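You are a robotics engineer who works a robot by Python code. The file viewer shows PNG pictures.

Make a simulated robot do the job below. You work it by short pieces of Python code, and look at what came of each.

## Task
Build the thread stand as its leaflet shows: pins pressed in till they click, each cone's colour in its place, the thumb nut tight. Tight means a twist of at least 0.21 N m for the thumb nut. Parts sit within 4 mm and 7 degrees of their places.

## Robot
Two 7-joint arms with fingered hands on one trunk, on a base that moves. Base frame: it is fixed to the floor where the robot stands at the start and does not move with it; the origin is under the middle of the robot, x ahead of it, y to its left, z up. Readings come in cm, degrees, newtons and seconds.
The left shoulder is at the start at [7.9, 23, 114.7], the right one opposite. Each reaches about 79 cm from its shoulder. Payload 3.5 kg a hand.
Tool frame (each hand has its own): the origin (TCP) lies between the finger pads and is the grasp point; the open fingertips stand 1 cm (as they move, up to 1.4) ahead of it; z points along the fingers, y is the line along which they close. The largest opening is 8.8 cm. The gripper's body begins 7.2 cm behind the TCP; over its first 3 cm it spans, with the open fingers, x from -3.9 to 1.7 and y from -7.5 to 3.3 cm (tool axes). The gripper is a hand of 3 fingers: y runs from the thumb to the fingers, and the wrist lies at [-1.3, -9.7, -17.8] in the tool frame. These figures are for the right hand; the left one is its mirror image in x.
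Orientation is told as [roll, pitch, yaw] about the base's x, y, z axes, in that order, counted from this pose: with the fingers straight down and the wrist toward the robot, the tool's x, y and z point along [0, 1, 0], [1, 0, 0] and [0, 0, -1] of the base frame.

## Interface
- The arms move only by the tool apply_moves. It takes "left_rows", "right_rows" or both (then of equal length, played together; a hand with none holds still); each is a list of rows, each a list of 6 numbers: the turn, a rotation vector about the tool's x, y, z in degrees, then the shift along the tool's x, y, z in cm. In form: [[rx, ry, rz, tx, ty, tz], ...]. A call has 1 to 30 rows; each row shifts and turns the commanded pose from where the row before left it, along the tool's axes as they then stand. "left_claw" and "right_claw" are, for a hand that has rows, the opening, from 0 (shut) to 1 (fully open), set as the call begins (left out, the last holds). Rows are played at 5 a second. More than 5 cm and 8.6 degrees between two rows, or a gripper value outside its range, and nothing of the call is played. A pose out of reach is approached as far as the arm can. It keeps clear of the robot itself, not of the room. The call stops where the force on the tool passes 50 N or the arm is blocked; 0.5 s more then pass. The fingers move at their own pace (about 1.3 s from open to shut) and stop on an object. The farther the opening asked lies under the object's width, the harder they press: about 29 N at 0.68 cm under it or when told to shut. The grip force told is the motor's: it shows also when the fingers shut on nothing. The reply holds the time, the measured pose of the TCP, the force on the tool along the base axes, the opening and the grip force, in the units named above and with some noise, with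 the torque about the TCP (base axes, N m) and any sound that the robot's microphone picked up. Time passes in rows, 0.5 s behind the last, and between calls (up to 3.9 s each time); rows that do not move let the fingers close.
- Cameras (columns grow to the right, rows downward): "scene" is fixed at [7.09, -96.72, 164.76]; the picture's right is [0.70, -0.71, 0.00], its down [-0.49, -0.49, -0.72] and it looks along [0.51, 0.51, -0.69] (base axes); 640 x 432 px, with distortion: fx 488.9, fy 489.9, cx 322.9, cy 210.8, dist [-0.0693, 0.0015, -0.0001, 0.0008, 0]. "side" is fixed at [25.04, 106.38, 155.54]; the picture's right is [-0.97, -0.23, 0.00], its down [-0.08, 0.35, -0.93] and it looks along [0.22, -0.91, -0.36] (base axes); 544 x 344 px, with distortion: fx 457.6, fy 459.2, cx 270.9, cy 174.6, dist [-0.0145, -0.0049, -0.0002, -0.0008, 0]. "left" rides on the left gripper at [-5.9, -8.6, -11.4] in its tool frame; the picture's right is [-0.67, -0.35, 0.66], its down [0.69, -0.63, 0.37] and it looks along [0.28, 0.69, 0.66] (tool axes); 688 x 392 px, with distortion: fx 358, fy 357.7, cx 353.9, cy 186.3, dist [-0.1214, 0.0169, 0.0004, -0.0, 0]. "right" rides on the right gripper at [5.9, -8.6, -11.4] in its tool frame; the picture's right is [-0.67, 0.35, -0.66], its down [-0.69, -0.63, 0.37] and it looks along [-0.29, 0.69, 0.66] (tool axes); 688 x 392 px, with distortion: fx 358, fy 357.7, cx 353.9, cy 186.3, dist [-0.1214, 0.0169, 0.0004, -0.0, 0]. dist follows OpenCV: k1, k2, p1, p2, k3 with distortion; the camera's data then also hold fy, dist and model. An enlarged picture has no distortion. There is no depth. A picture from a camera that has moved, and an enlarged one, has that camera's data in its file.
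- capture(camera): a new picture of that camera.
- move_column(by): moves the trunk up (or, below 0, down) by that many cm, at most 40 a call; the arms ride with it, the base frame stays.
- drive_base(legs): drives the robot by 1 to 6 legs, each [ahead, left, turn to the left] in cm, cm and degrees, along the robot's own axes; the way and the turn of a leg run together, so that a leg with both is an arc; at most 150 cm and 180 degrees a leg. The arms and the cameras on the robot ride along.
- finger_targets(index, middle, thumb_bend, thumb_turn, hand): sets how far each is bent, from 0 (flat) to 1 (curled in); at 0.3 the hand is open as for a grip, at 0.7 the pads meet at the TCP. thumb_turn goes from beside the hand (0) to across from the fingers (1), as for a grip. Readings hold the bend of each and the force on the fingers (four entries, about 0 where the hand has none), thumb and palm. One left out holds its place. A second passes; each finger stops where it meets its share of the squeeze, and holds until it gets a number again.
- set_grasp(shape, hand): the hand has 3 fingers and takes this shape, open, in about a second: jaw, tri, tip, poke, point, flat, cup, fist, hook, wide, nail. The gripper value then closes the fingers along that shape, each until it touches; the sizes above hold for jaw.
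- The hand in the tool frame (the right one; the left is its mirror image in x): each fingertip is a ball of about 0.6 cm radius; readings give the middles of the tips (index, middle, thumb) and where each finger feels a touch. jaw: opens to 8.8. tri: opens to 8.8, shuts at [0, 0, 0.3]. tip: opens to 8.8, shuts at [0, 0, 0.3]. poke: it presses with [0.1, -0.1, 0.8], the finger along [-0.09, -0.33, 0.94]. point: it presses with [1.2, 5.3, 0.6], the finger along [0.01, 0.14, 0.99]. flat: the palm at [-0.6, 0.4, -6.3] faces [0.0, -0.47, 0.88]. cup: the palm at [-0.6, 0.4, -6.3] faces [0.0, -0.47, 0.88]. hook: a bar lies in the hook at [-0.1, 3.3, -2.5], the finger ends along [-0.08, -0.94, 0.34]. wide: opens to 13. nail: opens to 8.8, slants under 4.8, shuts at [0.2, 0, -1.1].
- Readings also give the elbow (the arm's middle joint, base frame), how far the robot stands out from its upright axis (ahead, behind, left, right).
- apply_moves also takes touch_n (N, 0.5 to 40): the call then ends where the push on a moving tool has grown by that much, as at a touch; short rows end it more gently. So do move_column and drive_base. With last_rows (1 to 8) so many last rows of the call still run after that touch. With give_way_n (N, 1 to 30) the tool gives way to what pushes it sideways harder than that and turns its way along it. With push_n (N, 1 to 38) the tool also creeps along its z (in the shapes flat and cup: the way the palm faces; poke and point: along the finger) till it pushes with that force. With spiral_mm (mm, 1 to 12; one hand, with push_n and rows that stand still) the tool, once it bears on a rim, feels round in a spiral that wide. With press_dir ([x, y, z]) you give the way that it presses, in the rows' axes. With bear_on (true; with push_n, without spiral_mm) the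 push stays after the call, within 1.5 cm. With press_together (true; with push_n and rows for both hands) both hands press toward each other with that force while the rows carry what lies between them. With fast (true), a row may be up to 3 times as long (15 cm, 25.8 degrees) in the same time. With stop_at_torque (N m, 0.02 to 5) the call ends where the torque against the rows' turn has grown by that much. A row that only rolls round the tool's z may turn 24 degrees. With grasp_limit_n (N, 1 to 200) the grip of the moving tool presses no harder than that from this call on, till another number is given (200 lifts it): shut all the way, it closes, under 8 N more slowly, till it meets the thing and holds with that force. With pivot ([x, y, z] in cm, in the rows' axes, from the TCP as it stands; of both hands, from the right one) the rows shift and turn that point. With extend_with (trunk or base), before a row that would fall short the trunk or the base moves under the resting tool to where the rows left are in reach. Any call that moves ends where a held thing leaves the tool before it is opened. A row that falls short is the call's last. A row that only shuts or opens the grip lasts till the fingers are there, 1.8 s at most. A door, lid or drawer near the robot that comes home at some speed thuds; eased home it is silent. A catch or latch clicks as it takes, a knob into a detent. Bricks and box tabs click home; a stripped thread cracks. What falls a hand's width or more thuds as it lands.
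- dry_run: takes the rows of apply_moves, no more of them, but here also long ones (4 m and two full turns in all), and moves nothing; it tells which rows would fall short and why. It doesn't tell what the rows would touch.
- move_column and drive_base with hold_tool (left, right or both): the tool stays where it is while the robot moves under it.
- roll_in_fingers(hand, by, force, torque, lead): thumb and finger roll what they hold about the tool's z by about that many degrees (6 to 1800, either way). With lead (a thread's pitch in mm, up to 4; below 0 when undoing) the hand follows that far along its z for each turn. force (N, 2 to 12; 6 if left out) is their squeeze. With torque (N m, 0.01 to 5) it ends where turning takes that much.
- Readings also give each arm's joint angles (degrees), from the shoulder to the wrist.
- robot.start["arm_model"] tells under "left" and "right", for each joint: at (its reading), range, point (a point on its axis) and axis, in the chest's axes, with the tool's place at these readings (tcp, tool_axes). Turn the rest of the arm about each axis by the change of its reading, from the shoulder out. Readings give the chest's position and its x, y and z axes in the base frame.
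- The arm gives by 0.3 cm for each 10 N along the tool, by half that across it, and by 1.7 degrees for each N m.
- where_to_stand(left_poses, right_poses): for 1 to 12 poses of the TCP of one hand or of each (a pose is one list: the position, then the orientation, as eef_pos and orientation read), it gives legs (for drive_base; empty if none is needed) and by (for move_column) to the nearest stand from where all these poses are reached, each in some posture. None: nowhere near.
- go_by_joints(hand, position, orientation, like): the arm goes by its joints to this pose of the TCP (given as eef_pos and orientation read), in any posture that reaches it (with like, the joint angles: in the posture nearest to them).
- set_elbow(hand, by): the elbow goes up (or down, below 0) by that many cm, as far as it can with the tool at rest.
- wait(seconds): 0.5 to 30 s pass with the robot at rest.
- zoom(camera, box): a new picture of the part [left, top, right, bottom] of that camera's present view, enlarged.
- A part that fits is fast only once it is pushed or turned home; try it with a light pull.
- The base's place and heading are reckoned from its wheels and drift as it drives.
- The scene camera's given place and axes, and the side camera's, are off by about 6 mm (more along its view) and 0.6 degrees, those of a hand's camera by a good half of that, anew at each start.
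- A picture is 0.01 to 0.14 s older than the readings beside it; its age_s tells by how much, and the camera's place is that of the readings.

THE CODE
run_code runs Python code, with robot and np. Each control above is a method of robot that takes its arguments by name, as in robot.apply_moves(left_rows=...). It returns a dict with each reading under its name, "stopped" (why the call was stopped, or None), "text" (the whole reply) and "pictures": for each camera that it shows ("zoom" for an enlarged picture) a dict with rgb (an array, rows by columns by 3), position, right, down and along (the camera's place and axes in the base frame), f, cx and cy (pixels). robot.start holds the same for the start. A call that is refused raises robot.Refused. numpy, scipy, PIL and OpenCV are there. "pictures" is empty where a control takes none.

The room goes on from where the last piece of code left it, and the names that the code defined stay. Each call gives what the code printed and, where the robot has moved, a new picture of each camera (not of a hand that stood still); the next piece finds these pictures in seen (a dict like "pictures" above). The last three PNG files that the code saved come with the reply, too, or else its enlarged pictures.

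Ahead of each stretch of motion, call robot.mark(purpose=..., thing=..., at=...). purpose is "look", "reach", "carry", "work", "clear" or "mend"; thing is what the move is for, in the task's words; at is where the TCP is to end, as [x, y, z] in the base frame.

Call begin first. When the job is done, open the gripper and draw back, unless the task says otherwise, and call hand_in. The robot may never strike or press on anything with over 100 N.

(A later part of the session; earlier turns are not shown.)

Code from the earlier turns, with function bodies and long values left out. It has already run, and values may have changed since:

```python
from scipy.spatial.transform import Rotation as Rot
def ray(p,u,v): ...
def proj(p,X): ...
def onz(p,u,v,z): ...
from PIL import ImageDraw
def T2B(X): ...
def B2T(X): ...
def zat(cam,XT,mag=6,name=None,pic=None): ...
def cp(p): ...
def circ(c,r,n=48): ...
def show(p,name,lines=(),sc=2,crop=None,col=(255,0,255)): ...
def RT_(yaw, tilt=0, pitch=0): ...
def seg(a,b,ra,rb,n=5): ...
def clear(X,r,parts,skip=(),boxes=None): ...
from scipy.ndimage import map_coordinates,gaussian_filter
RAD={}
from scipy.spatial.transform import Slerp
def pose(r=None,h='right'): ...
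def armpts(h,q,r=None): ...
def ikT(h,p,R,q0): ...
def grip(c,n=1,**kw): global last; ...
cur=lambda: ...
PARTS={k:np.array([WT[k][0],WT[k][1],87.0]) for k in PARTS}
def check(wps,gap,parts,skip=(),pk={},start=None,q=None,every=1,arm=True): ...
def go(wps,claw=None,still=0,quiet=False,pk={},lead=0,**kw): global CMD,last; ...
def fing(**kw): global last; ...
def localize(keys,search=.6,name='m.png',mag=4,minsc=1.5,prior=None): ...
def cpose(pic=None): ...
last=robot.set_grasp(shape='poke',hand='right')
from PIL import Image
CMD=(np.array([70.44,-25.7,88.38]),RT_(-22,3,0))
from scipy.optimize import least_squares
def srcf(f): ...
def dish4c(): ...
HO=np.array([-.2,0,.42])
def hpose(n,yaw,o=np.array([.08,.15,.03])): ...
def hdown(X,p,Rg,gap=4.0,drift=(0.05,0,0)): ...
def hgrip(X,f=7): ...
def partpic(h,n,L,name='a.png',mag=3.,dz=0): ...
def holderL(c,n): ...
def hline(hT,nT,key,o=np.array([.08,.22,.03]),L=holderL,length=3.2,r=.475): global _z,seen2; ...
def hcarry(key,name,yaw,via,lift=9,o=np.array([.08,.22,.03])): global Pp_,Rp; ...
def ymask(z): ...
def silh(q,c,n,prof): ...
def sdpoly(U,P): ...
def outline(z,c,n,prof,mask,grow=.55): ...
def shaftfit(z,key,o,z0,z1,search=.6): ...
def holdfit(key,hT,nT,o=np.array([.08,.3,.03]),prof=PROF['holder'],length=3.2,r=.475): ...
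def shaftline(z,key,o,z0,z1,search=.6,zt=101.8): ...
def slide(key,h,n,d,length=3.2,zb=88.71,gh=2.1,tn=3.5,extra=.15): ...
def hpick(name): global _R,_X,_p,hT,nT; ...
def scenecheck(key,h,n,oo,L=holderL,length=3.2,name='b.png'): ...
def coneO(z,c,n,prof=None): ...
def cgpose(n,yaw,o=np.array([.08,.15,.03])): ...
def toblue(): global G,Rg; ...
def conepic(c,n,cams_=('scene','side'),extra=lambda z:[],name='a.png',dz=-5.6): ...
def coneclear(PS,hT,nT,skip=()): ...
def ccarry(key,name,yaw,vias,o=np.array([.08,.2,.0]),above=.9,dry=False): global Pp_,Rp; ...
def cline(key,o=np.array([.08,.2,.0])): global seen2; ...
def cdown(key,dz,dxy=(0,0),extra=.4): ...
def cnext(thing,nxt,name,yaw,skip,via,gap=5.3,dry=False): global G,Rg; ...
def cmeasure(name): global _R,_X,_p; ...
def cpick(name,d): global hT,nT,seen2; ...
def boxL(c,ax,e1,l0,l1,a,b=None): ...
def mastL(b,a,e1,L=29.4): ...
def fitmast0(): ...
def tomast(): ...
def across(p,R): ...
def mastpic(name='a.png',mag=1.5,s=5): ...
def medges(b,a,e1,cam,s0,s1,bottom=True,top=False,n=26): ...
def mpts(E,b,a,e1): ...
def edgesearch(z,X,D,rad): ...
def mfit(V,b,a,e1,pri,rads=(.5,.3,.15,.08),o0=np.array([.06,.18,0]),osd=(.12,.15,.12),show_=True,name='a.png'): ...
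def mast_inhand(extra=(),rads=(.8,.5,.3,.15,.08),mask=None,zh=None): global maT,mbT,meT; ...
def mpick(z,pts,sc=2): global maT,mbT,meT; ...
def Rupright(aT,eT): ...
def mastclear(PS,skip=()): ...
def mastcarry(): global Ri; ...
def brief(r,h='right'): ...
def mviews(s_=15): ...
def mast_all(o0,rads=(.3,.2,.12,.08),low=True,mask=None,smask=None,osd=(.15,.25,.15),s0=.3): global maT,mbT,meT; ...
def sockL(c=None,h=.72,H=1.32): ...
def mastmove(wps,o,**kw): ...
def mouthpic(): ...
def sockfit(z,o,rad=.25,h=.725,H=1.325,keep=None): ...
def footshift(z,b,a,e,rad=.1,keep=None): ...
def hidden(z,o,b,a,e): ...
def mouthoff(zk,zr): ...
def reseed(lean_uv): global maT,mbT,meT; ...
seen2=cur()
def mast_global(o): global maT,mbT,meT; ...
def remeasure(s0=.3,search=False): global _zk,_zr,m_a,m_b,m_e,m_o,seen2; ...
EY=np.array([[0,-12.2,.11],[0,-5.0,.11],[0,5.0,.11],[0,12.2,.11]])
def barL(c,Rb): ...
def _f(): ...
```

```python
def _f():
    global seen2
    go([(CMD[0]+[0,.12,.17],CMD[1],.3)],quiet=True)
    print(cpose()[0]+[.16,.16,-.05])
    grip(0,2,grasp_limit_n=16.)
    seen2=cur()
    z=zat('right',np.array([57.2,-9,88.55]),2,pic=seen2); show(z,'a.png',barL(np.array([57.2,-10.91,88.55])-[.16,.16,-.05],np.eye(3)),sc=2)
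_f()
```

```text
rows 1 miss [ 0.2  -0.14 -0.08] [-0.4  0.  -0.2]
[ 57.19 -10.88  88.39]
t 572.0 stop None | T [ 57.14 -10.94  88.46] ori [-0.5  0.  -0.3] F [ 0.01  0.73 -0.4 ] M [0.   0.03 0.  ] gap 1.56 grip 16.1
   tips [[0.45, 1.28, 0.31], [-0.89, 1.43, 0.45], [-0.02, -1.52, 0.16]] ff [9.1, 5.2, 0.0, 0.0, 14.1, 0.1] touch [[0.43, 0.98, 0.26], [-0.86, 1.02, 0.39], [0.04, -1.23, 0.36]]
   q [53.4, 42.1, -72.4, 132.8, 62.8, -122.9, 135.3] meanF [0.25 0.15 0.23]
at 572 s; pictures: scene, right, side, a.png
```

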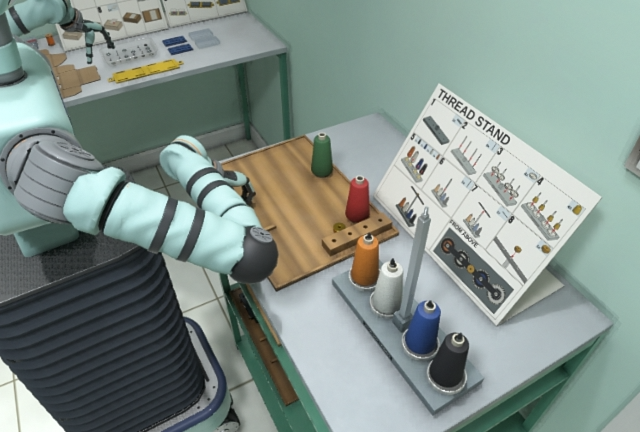

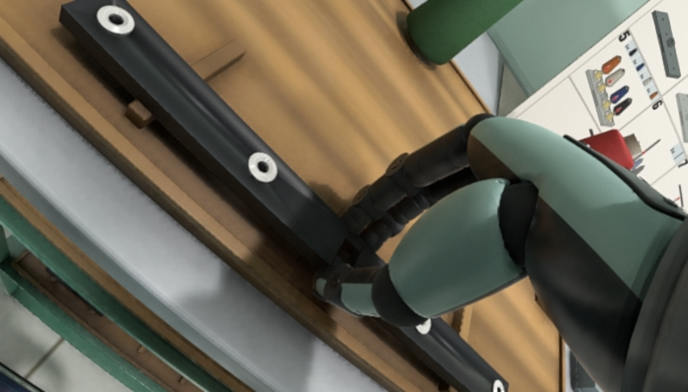

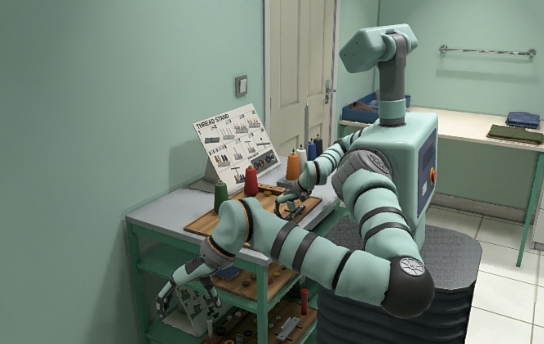

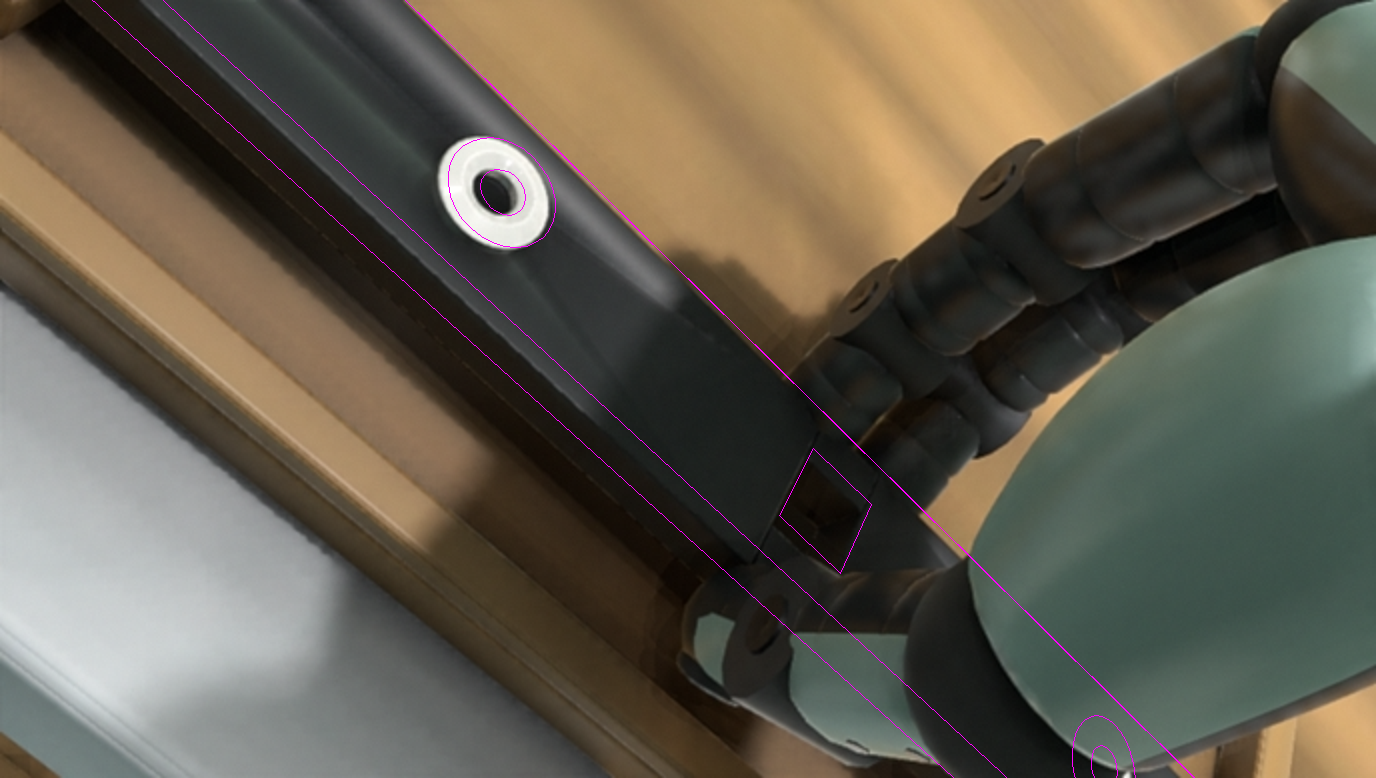

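```python
import cv2
def eyepts(z,X):
    """outline of the white eyelet nearest to where X is seen"""
    g=np.asarray(z['rgb']).astype(float); m=gaussian_filter(g.min(2),.8); q=cp(z); u=proj(q,T2B(X)); sc=q['f']/((T2B(X)-q['position'])@q['along'])
    yy,xx=np.mgrid[:m.shape[0],:m.shape[1]]; near=np.hypot(xx-u[0],yy-u[1])<1.5*sc
    if not near.any(): return None
    hi=np.percentile(m[near],99); 
    if hi<130: return None
    B=((m>hi*.72)&near).astype('uint8'); cs,_=cv2.findContours(B,cv2.RETR_EXTERNAL,cv2.CHAIN_APPROX_NONE)
    if not cs: return None
    c=max(cs,key=cv2.contourArea)[:,0].astype(float); c+=(c-c.mean(0))/np.linalg.norm(c-c.mean(0),axis=1)[:,None]*.5
    return c[::max(len(c)//40,1)]
def barfit(views,c,Rb,rads=(.35,.2,.1,.06),prior=(.5,15.),eyes=(),o=None,verbose=True):
    """views: (zoom, [segments in the bar's frame]); eyes: (zoom, k)"""
    c0,Rb0=c.copy(),Rb.copy(); EP=[(z,k,eyepts(z,c+Rb@EY[k])) for z,k in eyes]; EP=[(z,k,np.array([np.r_[ray(cp(z),*u)[1]] for u in P]),cp(z)['position']) for z,k,P in EP if P is not None]
    EP=[(z,k,B2T(D),B2T(o_)) for z,k,D,o_ in EP]
    def un(x): return c+x[:3],Rot.from_rotvec(np.radians(x[3:6])).as_matrix()@Rb
    def eres(cc,RR,r_):
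        out=[]
        for z,k,D,o_ in EP:
            e=cc+RR@EY[k]; n=RR[:,2]; t=((e-o_)@n)/(D@n); out.append((np.linalg.norm(o_+D*t[:,None]-e,axis=1)-r_)/.012)
        return np.concatenate(out) if out else np.zeros(0)
    pri=lambda cc,RR:np.r_[(cc-c0)/prior[0],np.degrees(Rot.from_matrix(RR@Rb0.T).as_rotvec())/prior[1]]
    if EP:
        s=least_squares(lambda x:np.r_[eres(*un(x),x[6]),pri(*un(x)),(x[6]-.6)/.005],np.r_[np.zeros(6),.6],loss='soft_l1'); c,Rb=un(s.x)
        if verbose: print('  eyelets alone',c,np.degrees(Rot.from_matrix(Rb).as_rotvec()).round(1),'res',np.median(np.abs(s.fun)).round(2))
    FP=[]
    for rad in rads:
        ob=[];FP=[]
        for z,segs in views:
            X=np.vstack([np.linspace(a,b,max(int(np.linalg.norm(np.subtract(b,a))*4),4)) for a,b in segs]); D=np.vstack([np.tile(np.subtract(b,a)/np.linalg.norm(np.subtract(b,a)),(max(int(np.linalg.norm(np.subtract(b,a))*4),4),1)) for a,b in segs])
            U,N,sc,ok=edgesearch(z,c+X@Rb.T,D@Rb.T,rad); ob.append((cp(z),X[ok],U[ok],N[ok],sc[ok])); FP.append(U[ok])
        def f(x):
            cc,RR=un(x); return np.r_[np.concatenate([((proj(q,T2B(cc+X@RR.T))-U)*N).sum(1)/sc/.02 for q,X,U,N,sc in ob if len(X)]),eres(cc,RR,x[6]),pri(cc,RR),(x[6]-.6)/.005]
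        s=least_squares(f,np.r_[np.zeros(6),.6],loss='cauchy'); c,Rb=un(s.x)
    if verbose: print('  bar',c,'turn about u,v,z',np.degrees(Rot.from_matrix(Rb).as_rotvec()).round(2),'res',np.median(np.abs(s.fun)).round(2),'points',[len(a) for a in FP])
    return c,Rb,FP
def dots(im,P,sc,col=(0,255,0)):
    d=ImageDraw.Draw(im)
    for x,y in (P+.5)*sc-.5: d.ellipse([x-1.5,y-1.5,x+1.5,y+1.5],fill=col)
    return im
def side_by_side(ims,name):
    im=Image.new('RGB',(sum(i.width for i in ims),max(i.height for i in ims))); x=0
    for i in ims: im.paste(i,(x,0)); x+=i.width
    im.save(name)
SEG_H=[((1,1.5,0),(1,13.3,0)),((-1,.8,0),(-1,13.3,0)),((-.9,13.5,0),(.9,13.5,0))]
def barhand(c,Rb,name='a.png',**kw):
    z1=zat('right',c+Rb@[0,6.5,0],1.7,pic=seen2); E=[(zat('right',c+Rb@EY[k],5,pic=seen2),k) for k in (2,3)]
    c,Rb,FP=barfit([(z1,SEG_H)],c,Rb,eyes=E,**kw)
    if name: dots(show(z1,None,barL(c,Rb),sc=2),FP[0],2).save(name)
    p,R=cpose(seen2['right']); print('  in tool',R.T@(c-p)); return c,Rb
bc,bR=barhand(np.array([57.2,-10.91,88.55])-[.16,.16,-.05],np.eye(3))
```

```text
eyelets alone [ 56.86 -11.    88.67] [ 0.2  0.6 -0.4] res 0.14
  bar [ 56.84 -11.    88.71] turn about u,v,z [ 0.06 -0.59 -0.51] res 0.25 points [50]
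  in tool [ 0.   -0.21 -0.18]
at 572 s; pictures: a.png
```

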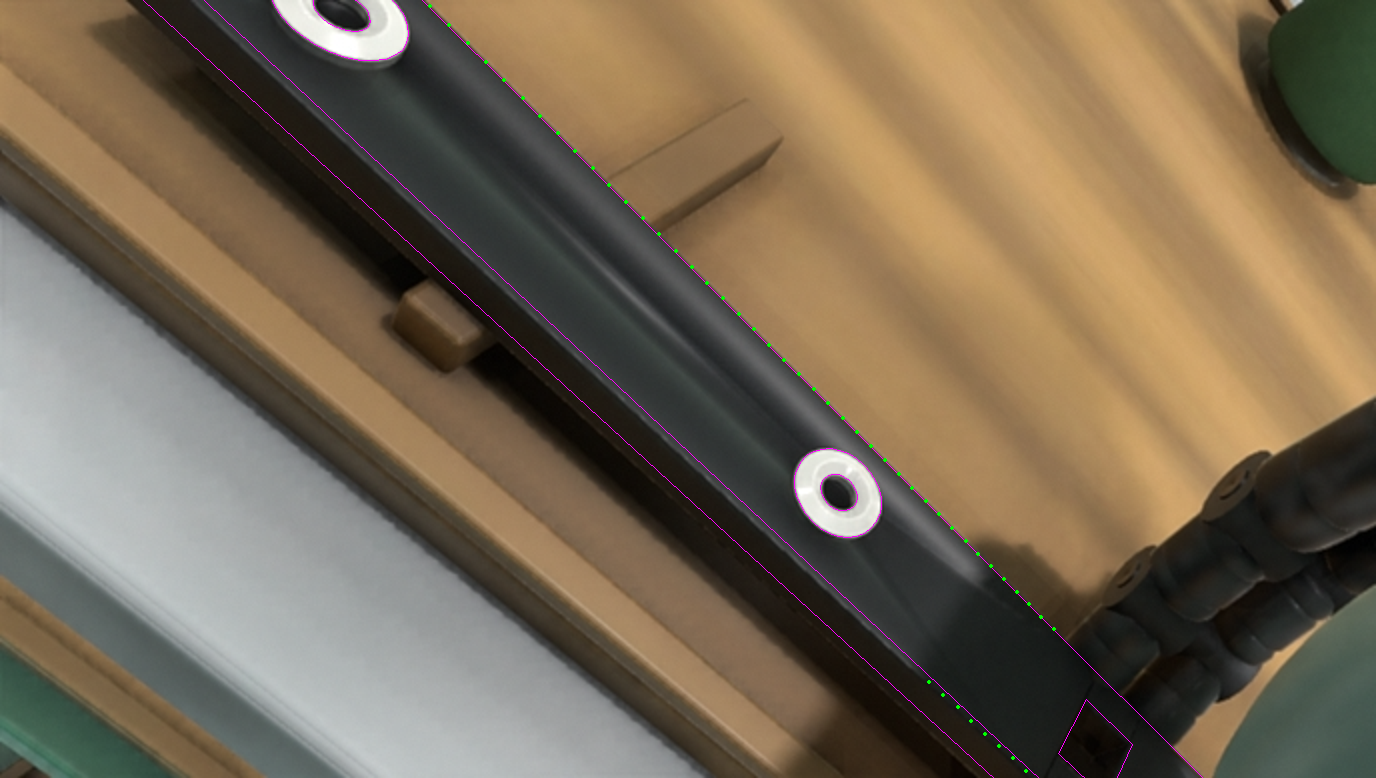

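```python
BW=1.1; BH=.8
def barL(c,Rb):
    L=boxL(c,Rb[:,1],Rb[:,0],-13.5,13.5,BW,.001)
    L+=[np.array([c+Rb@[a*.5,b*.5,0] for a,b in ((1,1),(1,-1),(-1,-1),(-1,1),(1,1))])]
    L+=[np.array([c+Rb@[-BW,-13.5,-BH],c+Rb@[-BW,13.5,-BH]])]
    for e in EY: L+=[c+circ(e,.6,30)@Rb.T,c+circ(e,.25,20)@Rb.T]
    return L
SEG_H=[((BW,1.5,0),(BW,13.3,0)),((-BW,.8,0),(-BW,13.3,0)),((-.9,13.5,0),(.9,13.5,0))]
_es=edgesearch
def edgesearch(z,X,D,rad,thr=.10):
    q=cp(z)
    if '_g' not in z: z['_g']=gaussian_filter(np.sqrt(np.asarray(z['rgb']).astype(float)+6),(1.,1.,0))
    g=z['_g']; U=proj(q,T2B(X)); T_=proj(q,T2B(X+D*.1))-U; T_/=np.linalg.norm(T_,axis=1)[:,None]; N=np.c_[-T_[:,1],T_[:,0]]
    sc=q['f']/((T2B(X)-q['position'])@q['along']); ts=np.linspace(-1,1,61); off_=ts[None]*(rad*sc)[:,None]
    def smp(o):
        P=U[:,None]+N[:,None]*o[...,None]
        return sum(np.stack([map_coordinates(g[...,c],[P[...,1]+T_[:,1:2]*k,P[...,0]+T_[:,0:1]*k],order=1,mode='nearest') for c in range(3)],-1) for k in (-4,-2,0,2,4))/5
    Gd=np.linalg.norm(smp(off_+1)-smp(off_-1),axis=2)*(1-.35*ts**2); i=Gd.argmax(1); r=np.arange(len(X))
    ok=(Gd[r,i]>.18)&(i>0)&(i<60)&(U[:,0]>2)&(U[:,1]>2)&(U[:,0]<g.shape[1]-3)&(U[:,1]<g.shape[0]-3)
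    return U+N*off_[r,i][:,None],N,sc,ok
bc,bR=barhand(bc,bR,rads=(.2,.15,.1,.06))
```

```text
eyelets alone [ 56.87 -11.    88.67] [ 0.2  0.7 -0.3] res 0.16
  bar [ 56.89 -11.    88.61] turn about u,v,z [ 0.6   2.39 -0.14] res 0.72 points [89]
  in tool [ 0.   -0.16 -0.08]
at 572 s; pictures: a.png
```

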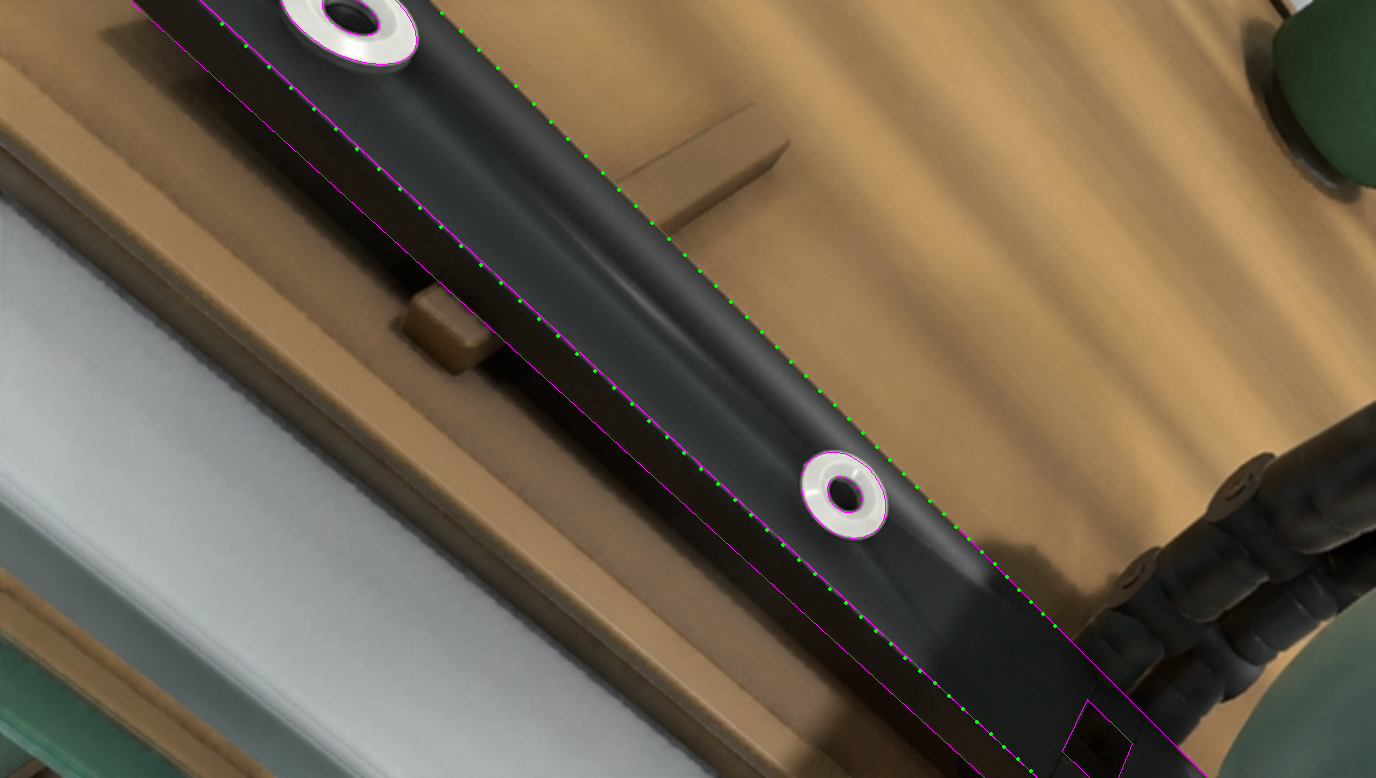

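```python
srcf(armpts); srcf(seg)
def barclear(PS,skip=('bar','strip','strip2')):
    q=np.array(last['right_joint angles']); out=[]
    for p_,R_ in PS:
        X=p_+np.array([[x,-.15,.3] for x in np.linspace(-13.5,13.5,28)])@R_.T; c=clear(X,1.1,PARTS,skip)
        q,e,m=ikT('right',p_,R_,q); _,_,Pp=armpts('right',q); S=np.vstack([seg(Pp[3],Pp[4],5.5,4.8,3),seg(Pp[4],Pp[5],4.6,4.6,8),seg(Pp[1],Pp[3],5,5,6)])
        d=(np.linalg.norm(X[:,None]-S[None,:,:3],axis=2)-S[:,3]-1.1).min(); out.append('%.1f%s/%.0f'%(c[0],c[1][:5],d))
    print('  bar:',' '.join(out))
def _f():
    p,R=CMD; Rv=RT_(0)
    W=[(p+[0,0,4.],Rv,1.5,3.),(np.array([59.,-26,111.]),Rv,None,8.),(np.array([64.,-50,121.5]),Rv,None,5.),(np.array([70.2,-55.9,120.2]),Rv)]
    PS,q=check(W,2.2,PARTS,skip=('bar',),start=CMD,pk=dict(vmax=3.6,wmax=7.,acc=.7)); barclear(PS)
    print(np.array([p for p,R in PS])[-8:])
    return W
W_bar=_f()
```

```text
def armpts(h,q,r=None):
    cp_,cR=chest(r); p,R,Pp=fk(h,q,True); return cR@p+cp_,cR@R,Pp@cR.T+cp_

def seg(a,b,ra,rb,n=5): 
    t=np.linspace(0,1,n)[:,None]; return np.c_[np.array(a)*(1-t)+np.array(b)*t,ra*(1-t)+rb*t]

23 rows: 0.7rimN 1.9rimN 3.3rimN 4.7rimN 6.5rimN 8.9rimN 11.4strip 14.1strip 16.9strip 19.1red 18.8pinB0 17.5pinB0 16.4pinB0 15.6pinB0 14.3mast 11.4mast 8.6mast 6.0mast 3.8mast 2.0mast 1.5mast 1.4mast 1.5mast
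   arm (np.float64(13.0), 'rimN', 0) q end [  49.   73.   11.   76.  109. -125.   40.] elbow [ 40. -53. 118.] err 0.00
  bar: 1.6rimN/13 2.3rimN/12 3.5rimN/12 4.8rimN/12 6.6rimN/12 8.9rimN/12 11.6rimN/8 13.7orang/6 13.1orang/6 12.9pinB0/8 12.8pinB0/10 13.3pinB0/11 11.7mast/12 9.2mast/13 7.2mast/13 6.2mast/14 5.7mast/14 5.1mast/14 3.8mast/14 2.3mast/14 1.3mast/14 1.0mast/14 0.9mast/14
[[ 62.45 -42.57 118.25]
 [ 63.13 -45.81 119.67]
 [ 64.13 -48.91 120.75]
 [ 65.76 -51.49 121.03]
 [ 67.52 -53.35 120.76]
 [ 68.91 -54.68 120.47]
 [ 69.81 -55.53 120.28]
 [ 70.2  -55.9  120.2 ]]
at 572 s; pictures: none, as the robot has not moved
```

```python
def _f():
    global CMD
    p,R=CMD; Rv=RT_(0)
    robot.mark(purpose='carry',thing='guide bar',at=list(map(float,T2B([70.24,-55.83,116.5]))))
    fing(thumb_turn=float(last['right_bend'][3]))
    W=[(p+[0,0,4.],Rv,1.5,3.),(np.array([59.,-26,111.]),Rv,None,8.),(np.array([64.,-50,121.8]),Rv,None,5.),(np.array([70.2,-55.9,120.4]),Rv)]
    go(W,pk=dict(vmax=3.6,wmax=7.,acc=.7))
_f()
```

```text
t 572.9 stop None | T [ 57.14 -10.94  88.47] ori [-0.5  0.  -0.3] F [-0.87 -0.23 -0.5 ] M [-0.04  0.03 -0.04] gap 1.45 grip 14.4
   tips [[0.52, 1.29, 0.24], [-0.89, 1.43, 0.45], [0.09, -1.61, 0.17]] ff [9.0, 5.4, 0.1, 0.0, 14.5, 0.1] touch [[0.46, 1.05, 0.33], [-0.94, 1.0, 0.33], [0.09, -1.15, 0.37]]
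   q [53.4, 42.1, -72.4, 132.8, 62.8, -122.9, 135.3] meanF [-0.16  0.21  0.03]
   bend [0.63, 0.63, 0.62, 1.0]
rows 24 miss [-12.53  40.65 -22.45] [-0.1 -0.6 -0.1]
t 574.9 stop stopped in row 8 (right hand): the held thing left the tool; the commanded pose is now the measured one | T [ 57.67 -15.25  97.95] ori [-0.1 -0.6 -0.1] F [-0.44  0.09  0.  ] M [ 0.01 -0.02 -0.01] gap 0.0 grip 0.1
   tips [[0.49, 0.58, 0.1], [-0.92, 0.58, 0.1], [0.11, -0.03, -0.18]] ff [0.0, 0.0, 0.0, 0.1, 0.0, 0.0] touch None
   q [59.8, 53.9, -59.1, 143.7, 84.1, -128.5, 136.6] meanF None
   >> right hand out of reach, approached as far as the arm can: row 8 (row 8: joint 4, 6 at its end (1 is at the shoulder); short by 2.7 cm and 0.0 degrees)
   >> heard: thud
at 575 s; pictures: scene, right, side
```

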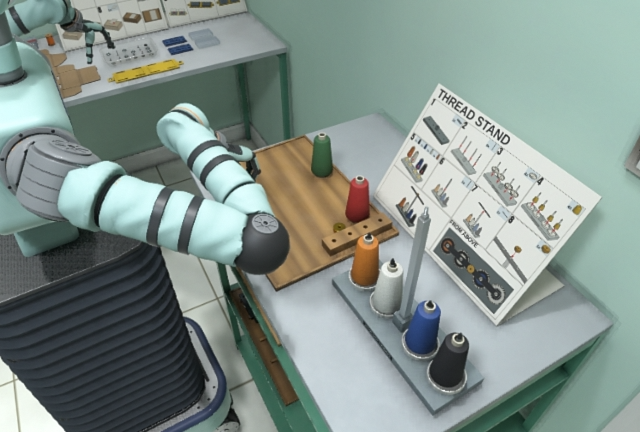

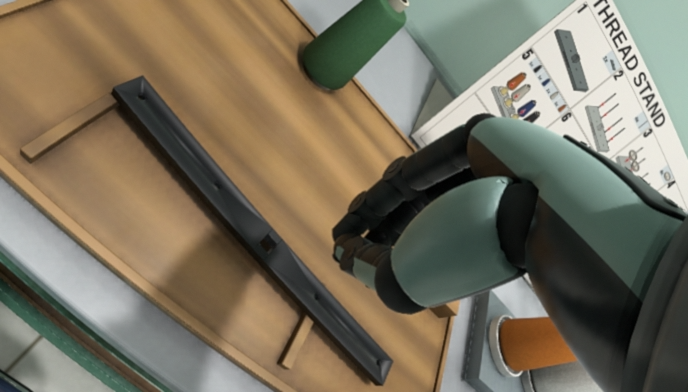

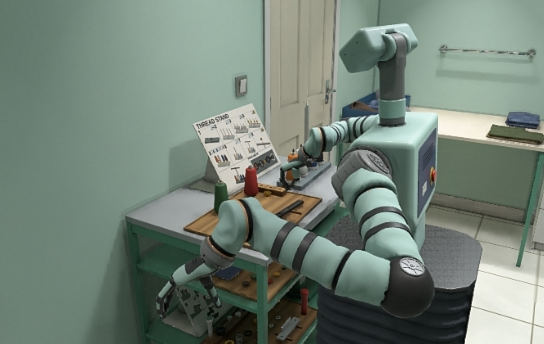

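```python
def _f():
    global seen2
    seen2=cur()
    z=zat('right',np.array([61,-9,88.55]),2.2,pic=seen2); show(z,'a.png',sc=2)
    z=zat('right',np.array([61,-22,88.55]),3,pic=seen2); show(z,'b.png',sc=2)
    z=zat('side',np.array([61,-19,88.4]),6,pic=seen2); show(z,'c.png',sc=2.3)
    print(last['text'])
_f()
```

```text
clock: 574.9
left_eef_pos: [56.28, 41.02, 102.11]
left_orientation: [-0.6, -0.4, 24.9]
left_force: [0.0, -0.4, 0.6]
left_moment: [-0.01, -0.01, 0.01]
left_finger_gap: 8.78
left_finger_force: 0.0
left_shape: jaw
left_bend: [0.3, 0.3, 0.3, 0.97]
left_finger forces: [0.0, 0.0, 0.0, 0.1, 0.0, 0.1]
left_fingertips: [[-0.5, 4.94, 0.24], [0.88, 4.99, 0.29], [-0.01, -4.86, 0.12]]
left_joint angles: [-49.3, 59.3, 59.2, 129.4, 85.9, -87.6, 67.4]
left_elbow: [18.8, 42.82, 113.7]
right_eef_pos: [51.79, -29.61, 97.95]
right_orientation: [-0.1, -0.6, -15.0]
right_force: [-0.4, 0.2, 0.0]
right_moment: [0.0, -0.02, -0.01]
right_finger_gap: 0.0
right_finger_force: 0.1
right_shape: fingers
right_bend: [0.71, 0.71, 0.67, 1.0]
right_finger forces: [0.0, 0.0, 0.0, 0.1, 0.0, 0.0]
right_fingertips: [[0.49, 0.58, 0.1], [-0.92, 0.58, 0.1], [0.11, -0.03, -0.18]]
right_joint angles: [59.8, 53.9, -59.1, 143.7, 84.1, -128.5, 136.6]
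right_elbow: [35.54, -56.24, 111.72]
right hand out of reach, approached as far as the arm can: row 8 (row 8: joint 4, 6 at its end (1 is at the shoulder); short by 2.7 cm and 0.0 degrees)
right joints allow a turn about the tool's z of: [20.0, -330.0]
trunk travel left (down, up): [-27.1, 18.4]
robot x, y, heading: [19.2, -7.67, -14.3]
stands out: [41.1, 26.0, 62.0, 48.9]
chest position: [19.23, -7.87, 119.54]
chest axes: [[0.9645, -0.2478, -0.0916], [0.2488, 0.9686, -0.0014], [0.0891, -0.0214, 0.9958]]
heard: thud
stopped in row 8 (right hand): the held thing left the tool; the commanded pose is now the measured one
at 575 s; pictures: a.png, b.png, c.png
```

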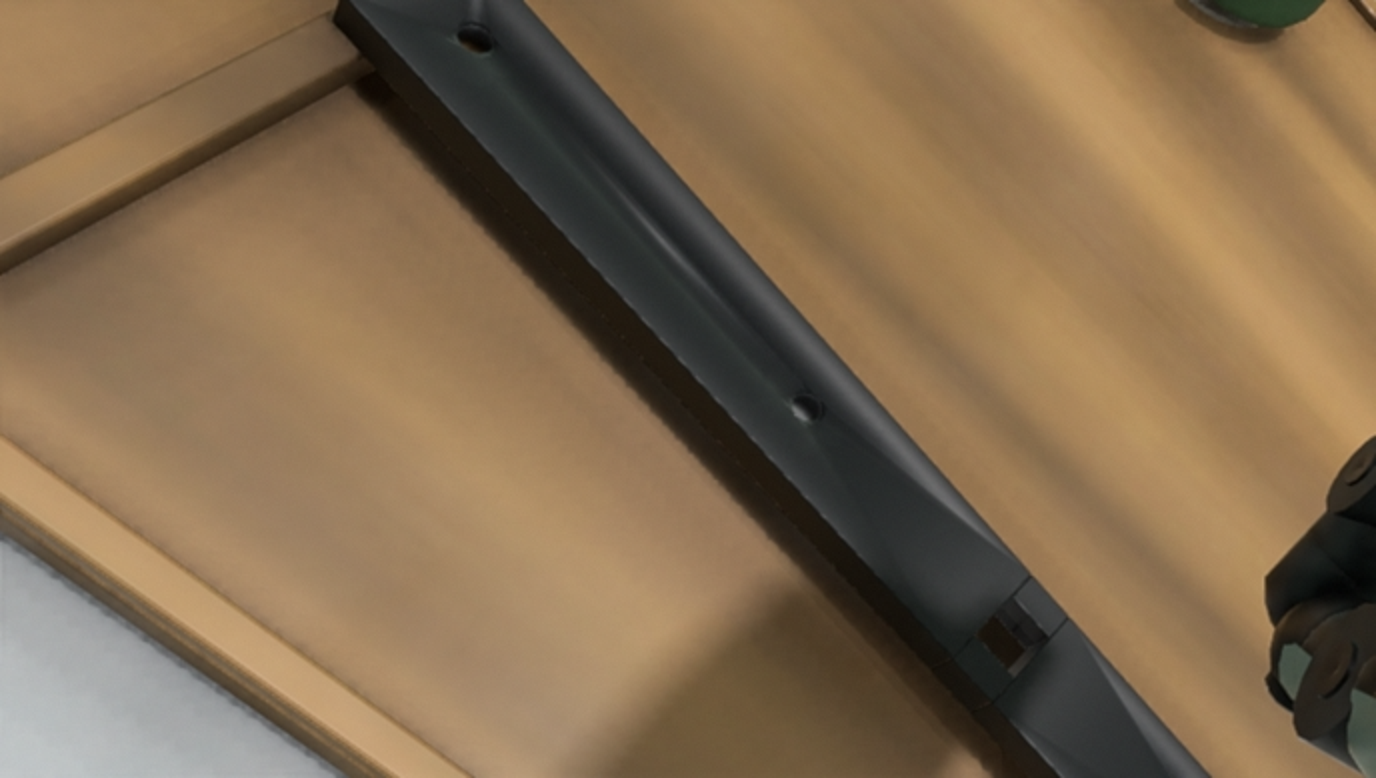

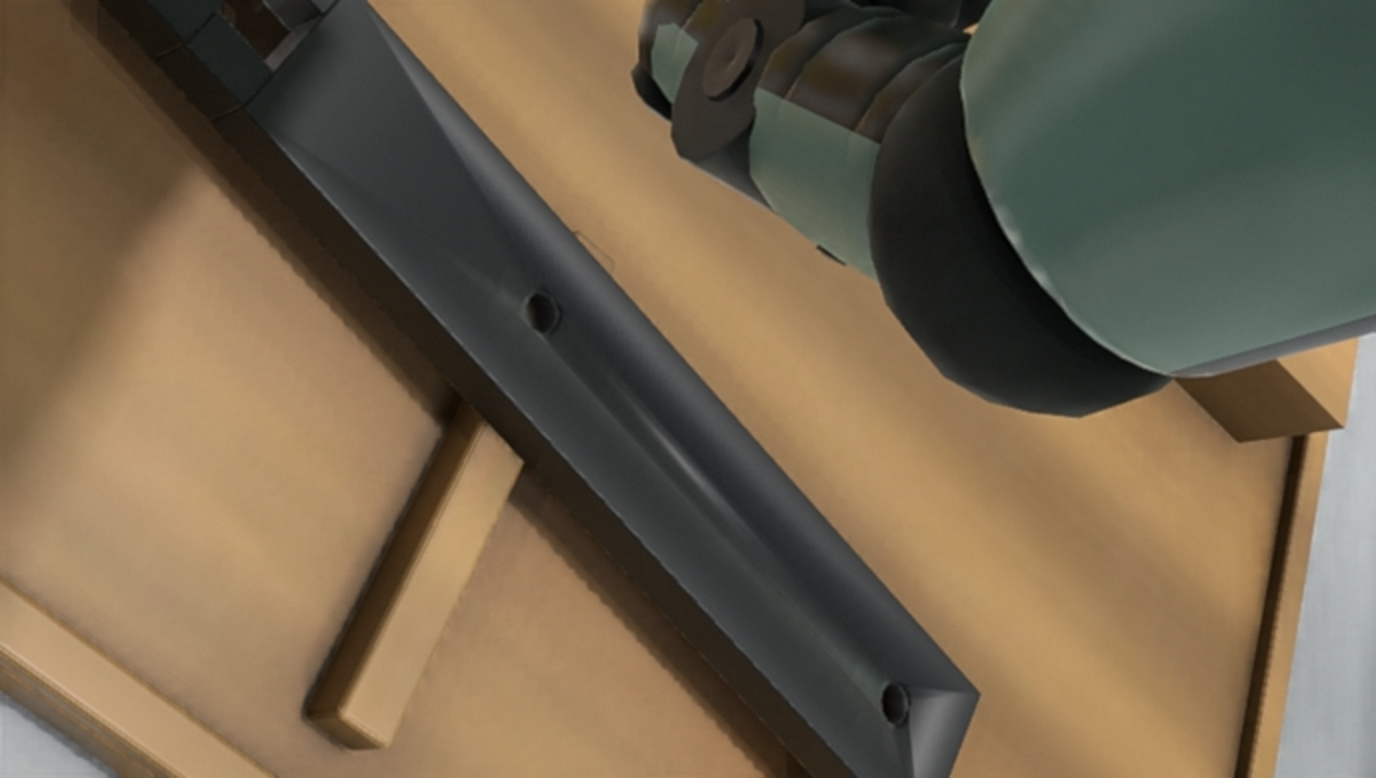

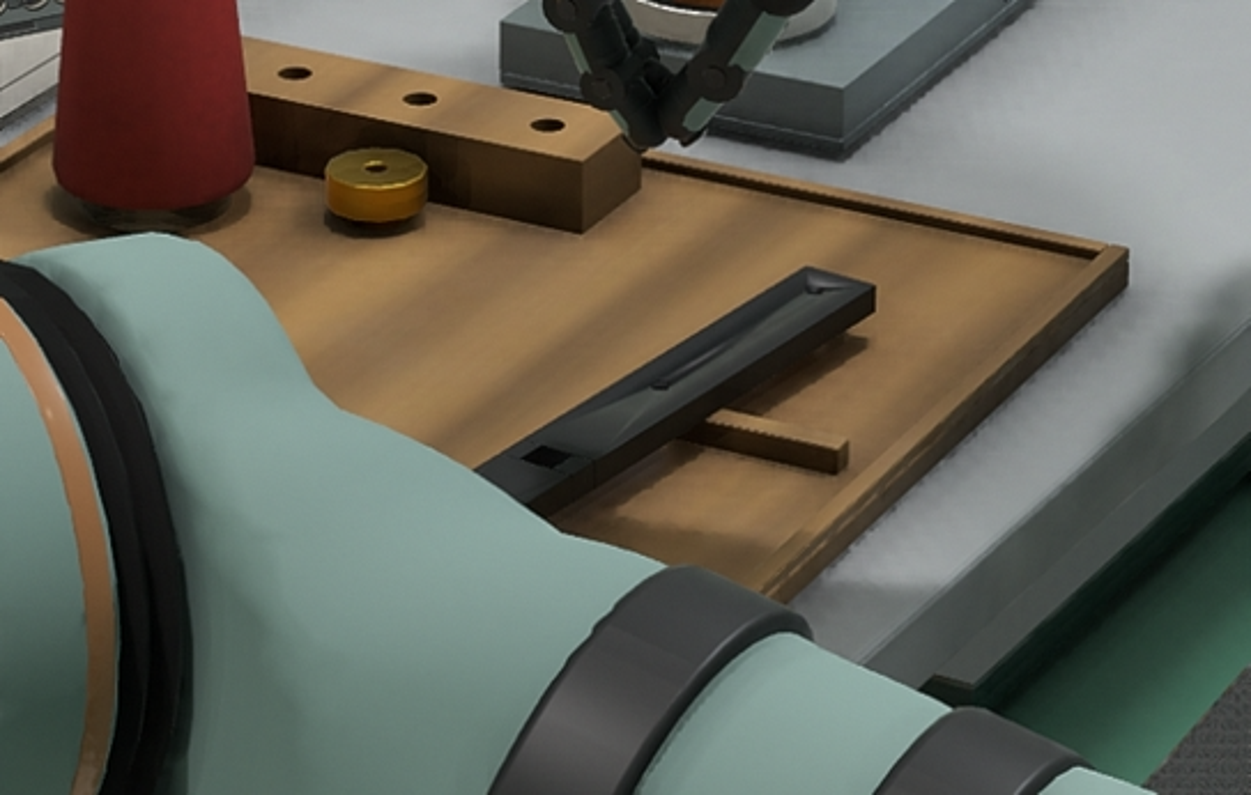

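```python
def _f():
    global bc,bR,HO
    o=localize(['green','red','nut'],name=None,prior=np.array([.12,.12,0])); HO=o
    z1=zat('right',np.array([61,-9,88.55]),2.2,pic=seen2); z2=zat('right',np.array([61,-22,88.55]),3,pic=seen2)
    P=lambda z,x,y,h:B2T(onz(cp(z),(x+.5)/2-.5,(y+.5)/2-.5,h-o[2]))+o
    for n,z,x,y,h in [('hole+12',z1,475,37,88.55),('hole+5',z1,808,408,88.55),('sq',z1,1012,635,88.55),('hole-5',z2,543,312,88.55),('hole-12',z2,896,703,88.55),
        ('strip1 near end',z2,342,712,87.8),('strip1 near end',z2,390,738,87.8),('strip1 far end',z2,577,232,87.8),('strip1 far end',z2,612,260,87.8)]:
        print(n,P(z,x,y,h))
    z=zat('right',np.array([62,-2.5,88]),6,pic=seen2); show(z,'a.png',sc=2)
    z=zat('side',pose()[0]+[0,0,1.5],12,pic=seen2); show(z,'b.png',sc=2)
_f()
```

```text
true-reported [0.12 0.12 0.   0.   0.   0.  ] sd [0.15 0.15 0.15] res None
hole+12 [62.58 -2.54 88.55]
hole+5 [61.64 -9.72 88.55]
sq [ 61.   -14.62  88.55]
hole-5 [ 60.38 -19.6   88.55]
hole-12 [ 59.47 -26.72  88.55]
strip1 near end [ 55.65 -19.97  87.8 ]
strip1 near end [ 55.73 -20.64  87.8 ]
strip1 far end [ 61.98 -19.91  87.8 ]
strip1 far end [ 62.02 -20.56  87.8 ]
at 575 s; pictures: a.png, b.png
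```

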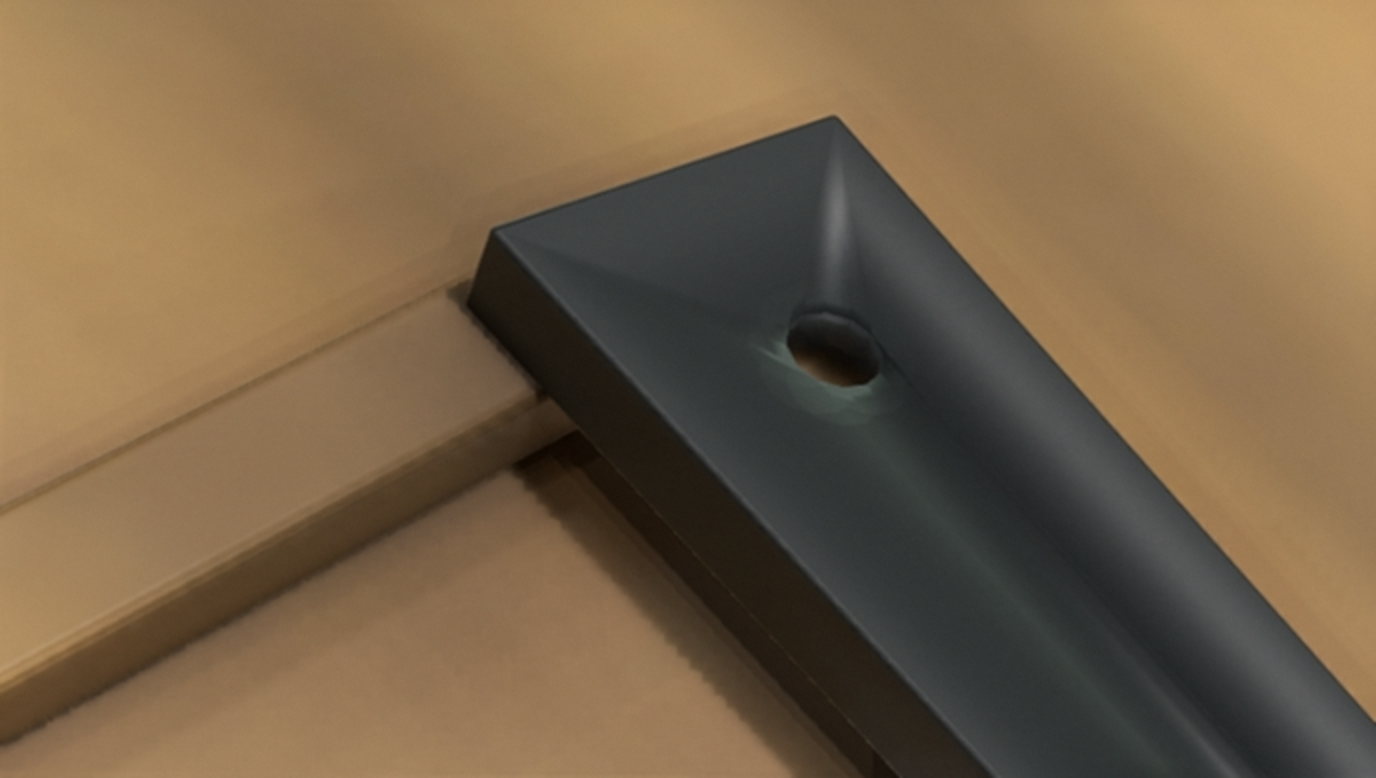

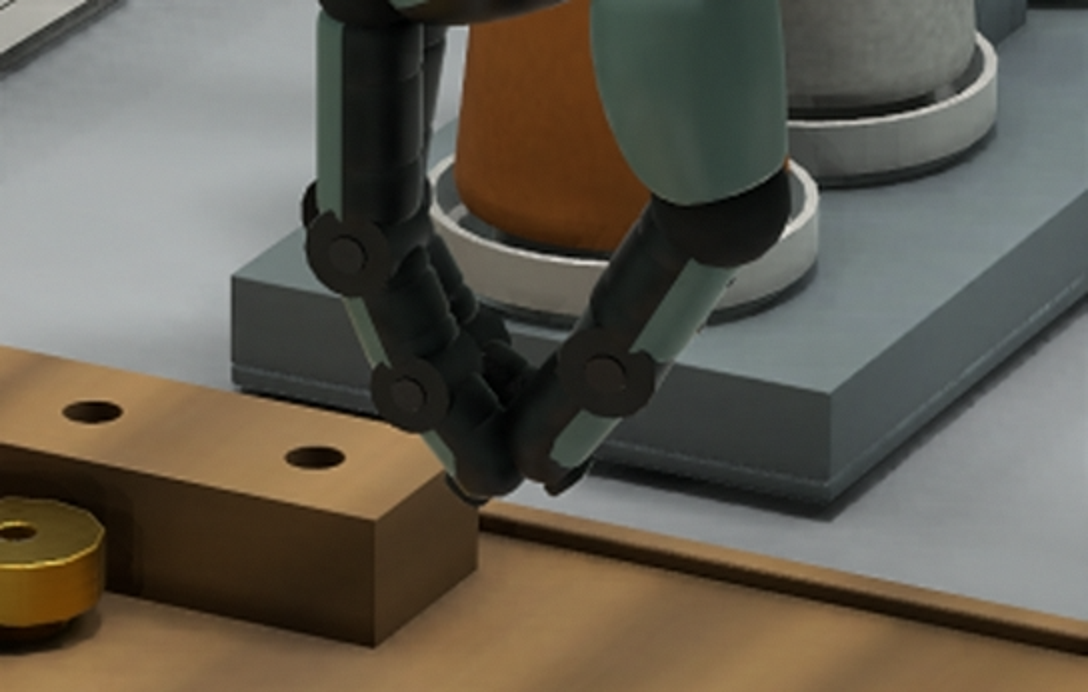

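```python
def _f():
    z=zat('scene',np.array([57.2,-10.9,88.4]),6)
    P=lambda x,y,h:B2T(onz(cp(z),(x+.5)/2-.5,(y+.5)/2-.5,h))
    for x,y,h in [(678,103,87.8),(692,120,87.8),(693,144,87.0),(388,203,87.8),(401,225,87.8),(404,247,87.0)]: print(P(x,y,h))
    show(z,'a.png',sc=1)
_f()
def sim2d(x0,th0,z0,tips,T,mu_f,mu_s,r,lean,dt=4e-4,rec=12,step=.8):
    """bar cross-section beside the strip's end (x=0, floor z=0); tips(t)->(thumb xz, finger xz), arrays over samples"""
    n=len(mu_f); m=.08; I=m*(2.2**2+.8**2)/12; g=981.; k=1500.; c=4.; W=np.array([1.1,.4])
    s=np.c_[x0+np.zeros(n),z0+np.zeros(n),th0+np.zeros(n)]; v=np.zeros((n,3)); cor=np.array([[1,1],[1,-1],[-1,-1],[-1,1]])*W; nb=4; ts=np.zeros((n,4+1+2*nb)); out=[]; prev=None; Fm=np.zeros(n)
    for it in range(int(T/dt)):
        t=it*dt; co,si=np.cos(s[:,2])[:,None],np.sin(s[:,2])[:,None]
        cx=s[:,:1]+cor[:,0]*co-cor[:,1]*si; cz=s[:,1:2]+cor[:,0]*si+cor[:,1]*co
        ins=(cx<0)&(cz<step); top=ins&(step-cz<-cx); pen=np.where(ins,np.where(top,step-cz,-cx),-cz); nx=np.where(ins&~top,1.,0.); nz=1-nx
        Tt,Ff=tips(t); d=np.arange(nb)*.55
        bx=np.c_[np.zeros(n),Tt[:,:1]-d*np.sin(lean[:,:1]),Ff[:,:1]+d*np.sin(lean[:,1:])]; bz=np.c_[np.zeros(n)+step-.03,Tt[:,1:]+d*np.cos(lean[:,:1]),Ff[:,1:]+d*np.cos(lean[:,1:])]; bx[:,0]=-.03
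        rr=np.c_[np.zeros(n)+.03,r[:,None]+d*.05,r[:,None]+d*.05]; bv=(np.zeros_like(bx),)*2 if prev is None else ((bx-prev[0])/dt,(bz-prev[1])/dt); prev=(bx,bz)
        lx=(bx-s[:,:1])*co+(bz-s[:,1:2])*si; lz=-(bx-s[:,:1])*si+(bz-s[:,1:2])*co; qx=np.clip(lx,-W[0],W[0]); qz=np.clip(lz,-W[1],W[1]); ex,ez=qx-lx,qz-lz; dist=np.hypot(ex,ez)
        inn=dist<1e-9; ax_=(W[0]-np.abs(lx))<(W[1]-np.abs(lz)); ex=np.where(inn,np.where(ax_,-np.sign(lx),0),ex/np.maximum(dist,1e-9)); ez=np.where(inn,np.where(ax_,0,-np.sign(lz)),ez/np.maximum(dist,1e-9))
        dist=np.where(inn,-np.minimum(W[0]-np.abs(lx),W[1]-np.abs(lz)),dist)
        PX=np.c_[cx-s[:,:1],qx*co-qz*si]; PZ=np.c_[cz-s[:,1:2],qx*si+qz*co]; NX=np.c_[nx,ex*co-ez*si]; NZ=np.c_[nz,ex*si+ez*co]; PE=np.c_[pen,rr-dist]
        VX=v[:,:1]-v[:,2:]*PZ-np.c_[np.zeros((n,4)),bv[0]]; VZ=v[:,1:2]+v[:,2:]*PX-np.c_[np.zeros((n,4)),bv[1]]
        on=PE>0; fn=np.where(on,np.maximum(k*PE-c*(VX*NX+VZ*NZ),0),0); vt=-VX*NZ+VZ*NX; mu=np.c_[np.tile(mu_s[:,None],5),np.tile(mu_f[:,None],2*nb)]
        ts=np.clip(ts+vt*dt,-mu*fn/k,mu*fn/k); ft=np.clip(-k*ts-c*.5*vt,-mu*fn,mu*fn); FX=fn*NX-ft*NZ; FZ=fn*NZ+ft*NX
        v+=dt*np.c_[FX.sum(1)/m,FZ.sum(1)/m-g,(PX*FZ-PZ*FX).sum(1)/I]; s=s+v*dt; Fm=fn[:,5:5+nb].sum(1)/100
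        if it%int(T/dt/rec)==0 or it==int(T/dt)-1: out.append((s.copy(),Tt.copy(),Ff.copy(),Fm))
    return out
def _g():
    rs=np.random.RandomState(0); n=60; mu_f=rs.uniform(.4,1.,n); mu_s=np.repeat([.2,.3,.4,.5,.7,1.],10); r=rs.uniform(.45,.6,n); lean=np.radians(rs.uniform(20,38,(n,2))); ov=np.tile(np.linspace(.05,.6,10),6)
    far=lambda t:(np.tile([-9.,5],(n,1)),np.tile([9.,5],(n,1)))
    o=sim2d(ov,0,1.2,far,1.,mu_f,mu_s,r,lean); print(np.degrees(-o[-1][0][:,2]).round().reshape(6,10))
import time as _t; _t0=_t.time(); _g(); print(_t.time()-_t0)
```

```text
[61.99 -1.32 87.8 ]
[62.02 -1.97 87.8 ]
[62.03 -1.77 87.  ]
[55.63 -1.24 87.8 ]
[55.6  -2.02 87.8 ]
[55.64 -1.76 87.  ]
[[-0. -0.  0.  0. -0. -0.  0.  0.  0.  0.]
 [26. 25. 24. 24. 23. 23. 23. 22. 22. 22.]
 [30. 30. 29. 28. 27. 26. 25. 25. 24. 24.]
 [34. 32. 30. 29. 28. 27. 27. 26. 25. 25.]
 [38. 37. 34. 31. 30. 29. 28. 27. 26. 26.]
 [40. 38. 36. 34. 32. 31. 30. 28. 27. 26.]]
1.5853075981140137
at 575 s; pictures: a.png
```

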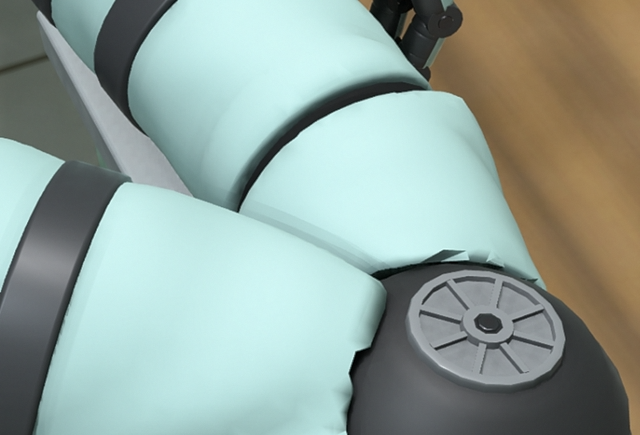

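```python
def _g(speed=3.):
    rs=np.random.RandomState(0); m=40; G=[(xF,zT,zF) for xF in (1.3,1.5,1.7,1.9,2.2) for zT in (.03,.15,.3) for zF in (.05,.3,.6,.9,1.2)]; n=m*len(G); A=np.repeat(np.array(G),m,0)
    tl=lambda a:np.tile(a,(len(G),)+(1,)*(a.ndim-1))
    mu_f=tl(rs.uniform(.4,1.,m)); mu_s=tl(rs.uniform(.25,.9,m)); r=tl(rs.uniform(.45,.6,m)); lean=tl(np.radians(rs.uniform(18,38,(m,2)))); ex=tl(rs.uniform(-.1,.1,m)); ez=tl(rs.uniform(-.03,.08,m))
    F=np.c_[A[:,0]+r+ex,r+A[:,2]+ez]
    def tips(t):
        x=np.minimum(-1.6-r+speed*t,F[:,0]-2*r-.9); return np.c_[x,r+A[:,1]+ez],F
    o=sim2d(-.3,0,1.2,tips,3.1/speed+.3,mu_f,mu_s,r,lean); s=o[-1][0]; th=np.degrees(-s[:,2]); ok=(np.abs(th-90)<25)&(np.abs(s[:,0]-(F[:,0]-r-.45))<.7)&(s[:,1]<1.7)
    S=ok.reshape(5,3,5,m).mean(3)
    for i,xF in enumerate((1.3,1.5,1.7,1.9,2.2)): print('xF',xF,' | '.join(' '.join('%3d'%(100*v) for v in row) for row in S[i]))
_t0=_t.time(); _g(); print(_t.time()-_t0)
```

```text
xF 1.3  37  27   2   2   2 |  12  15   2   0   0 |   0   2   0   0   0
xF 1.5  72  30  12  12  12 |  77  32   7   7   7 |  35  20   2   0   0
xF 1.7  95  50  30  30  30 |  97  50  15  15  15 |  75  45   5   2   2
xF 1.9  97  52  32  32  32 | 100  52  17  17  17 |  92  55  10   7   7
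xF 2.2  95  55  32  32  32 |  97  52  17  17  17 |  85  57  10  10  10
24.941063404083252
at 575 s; pictures: none, as the robot has not moved
```

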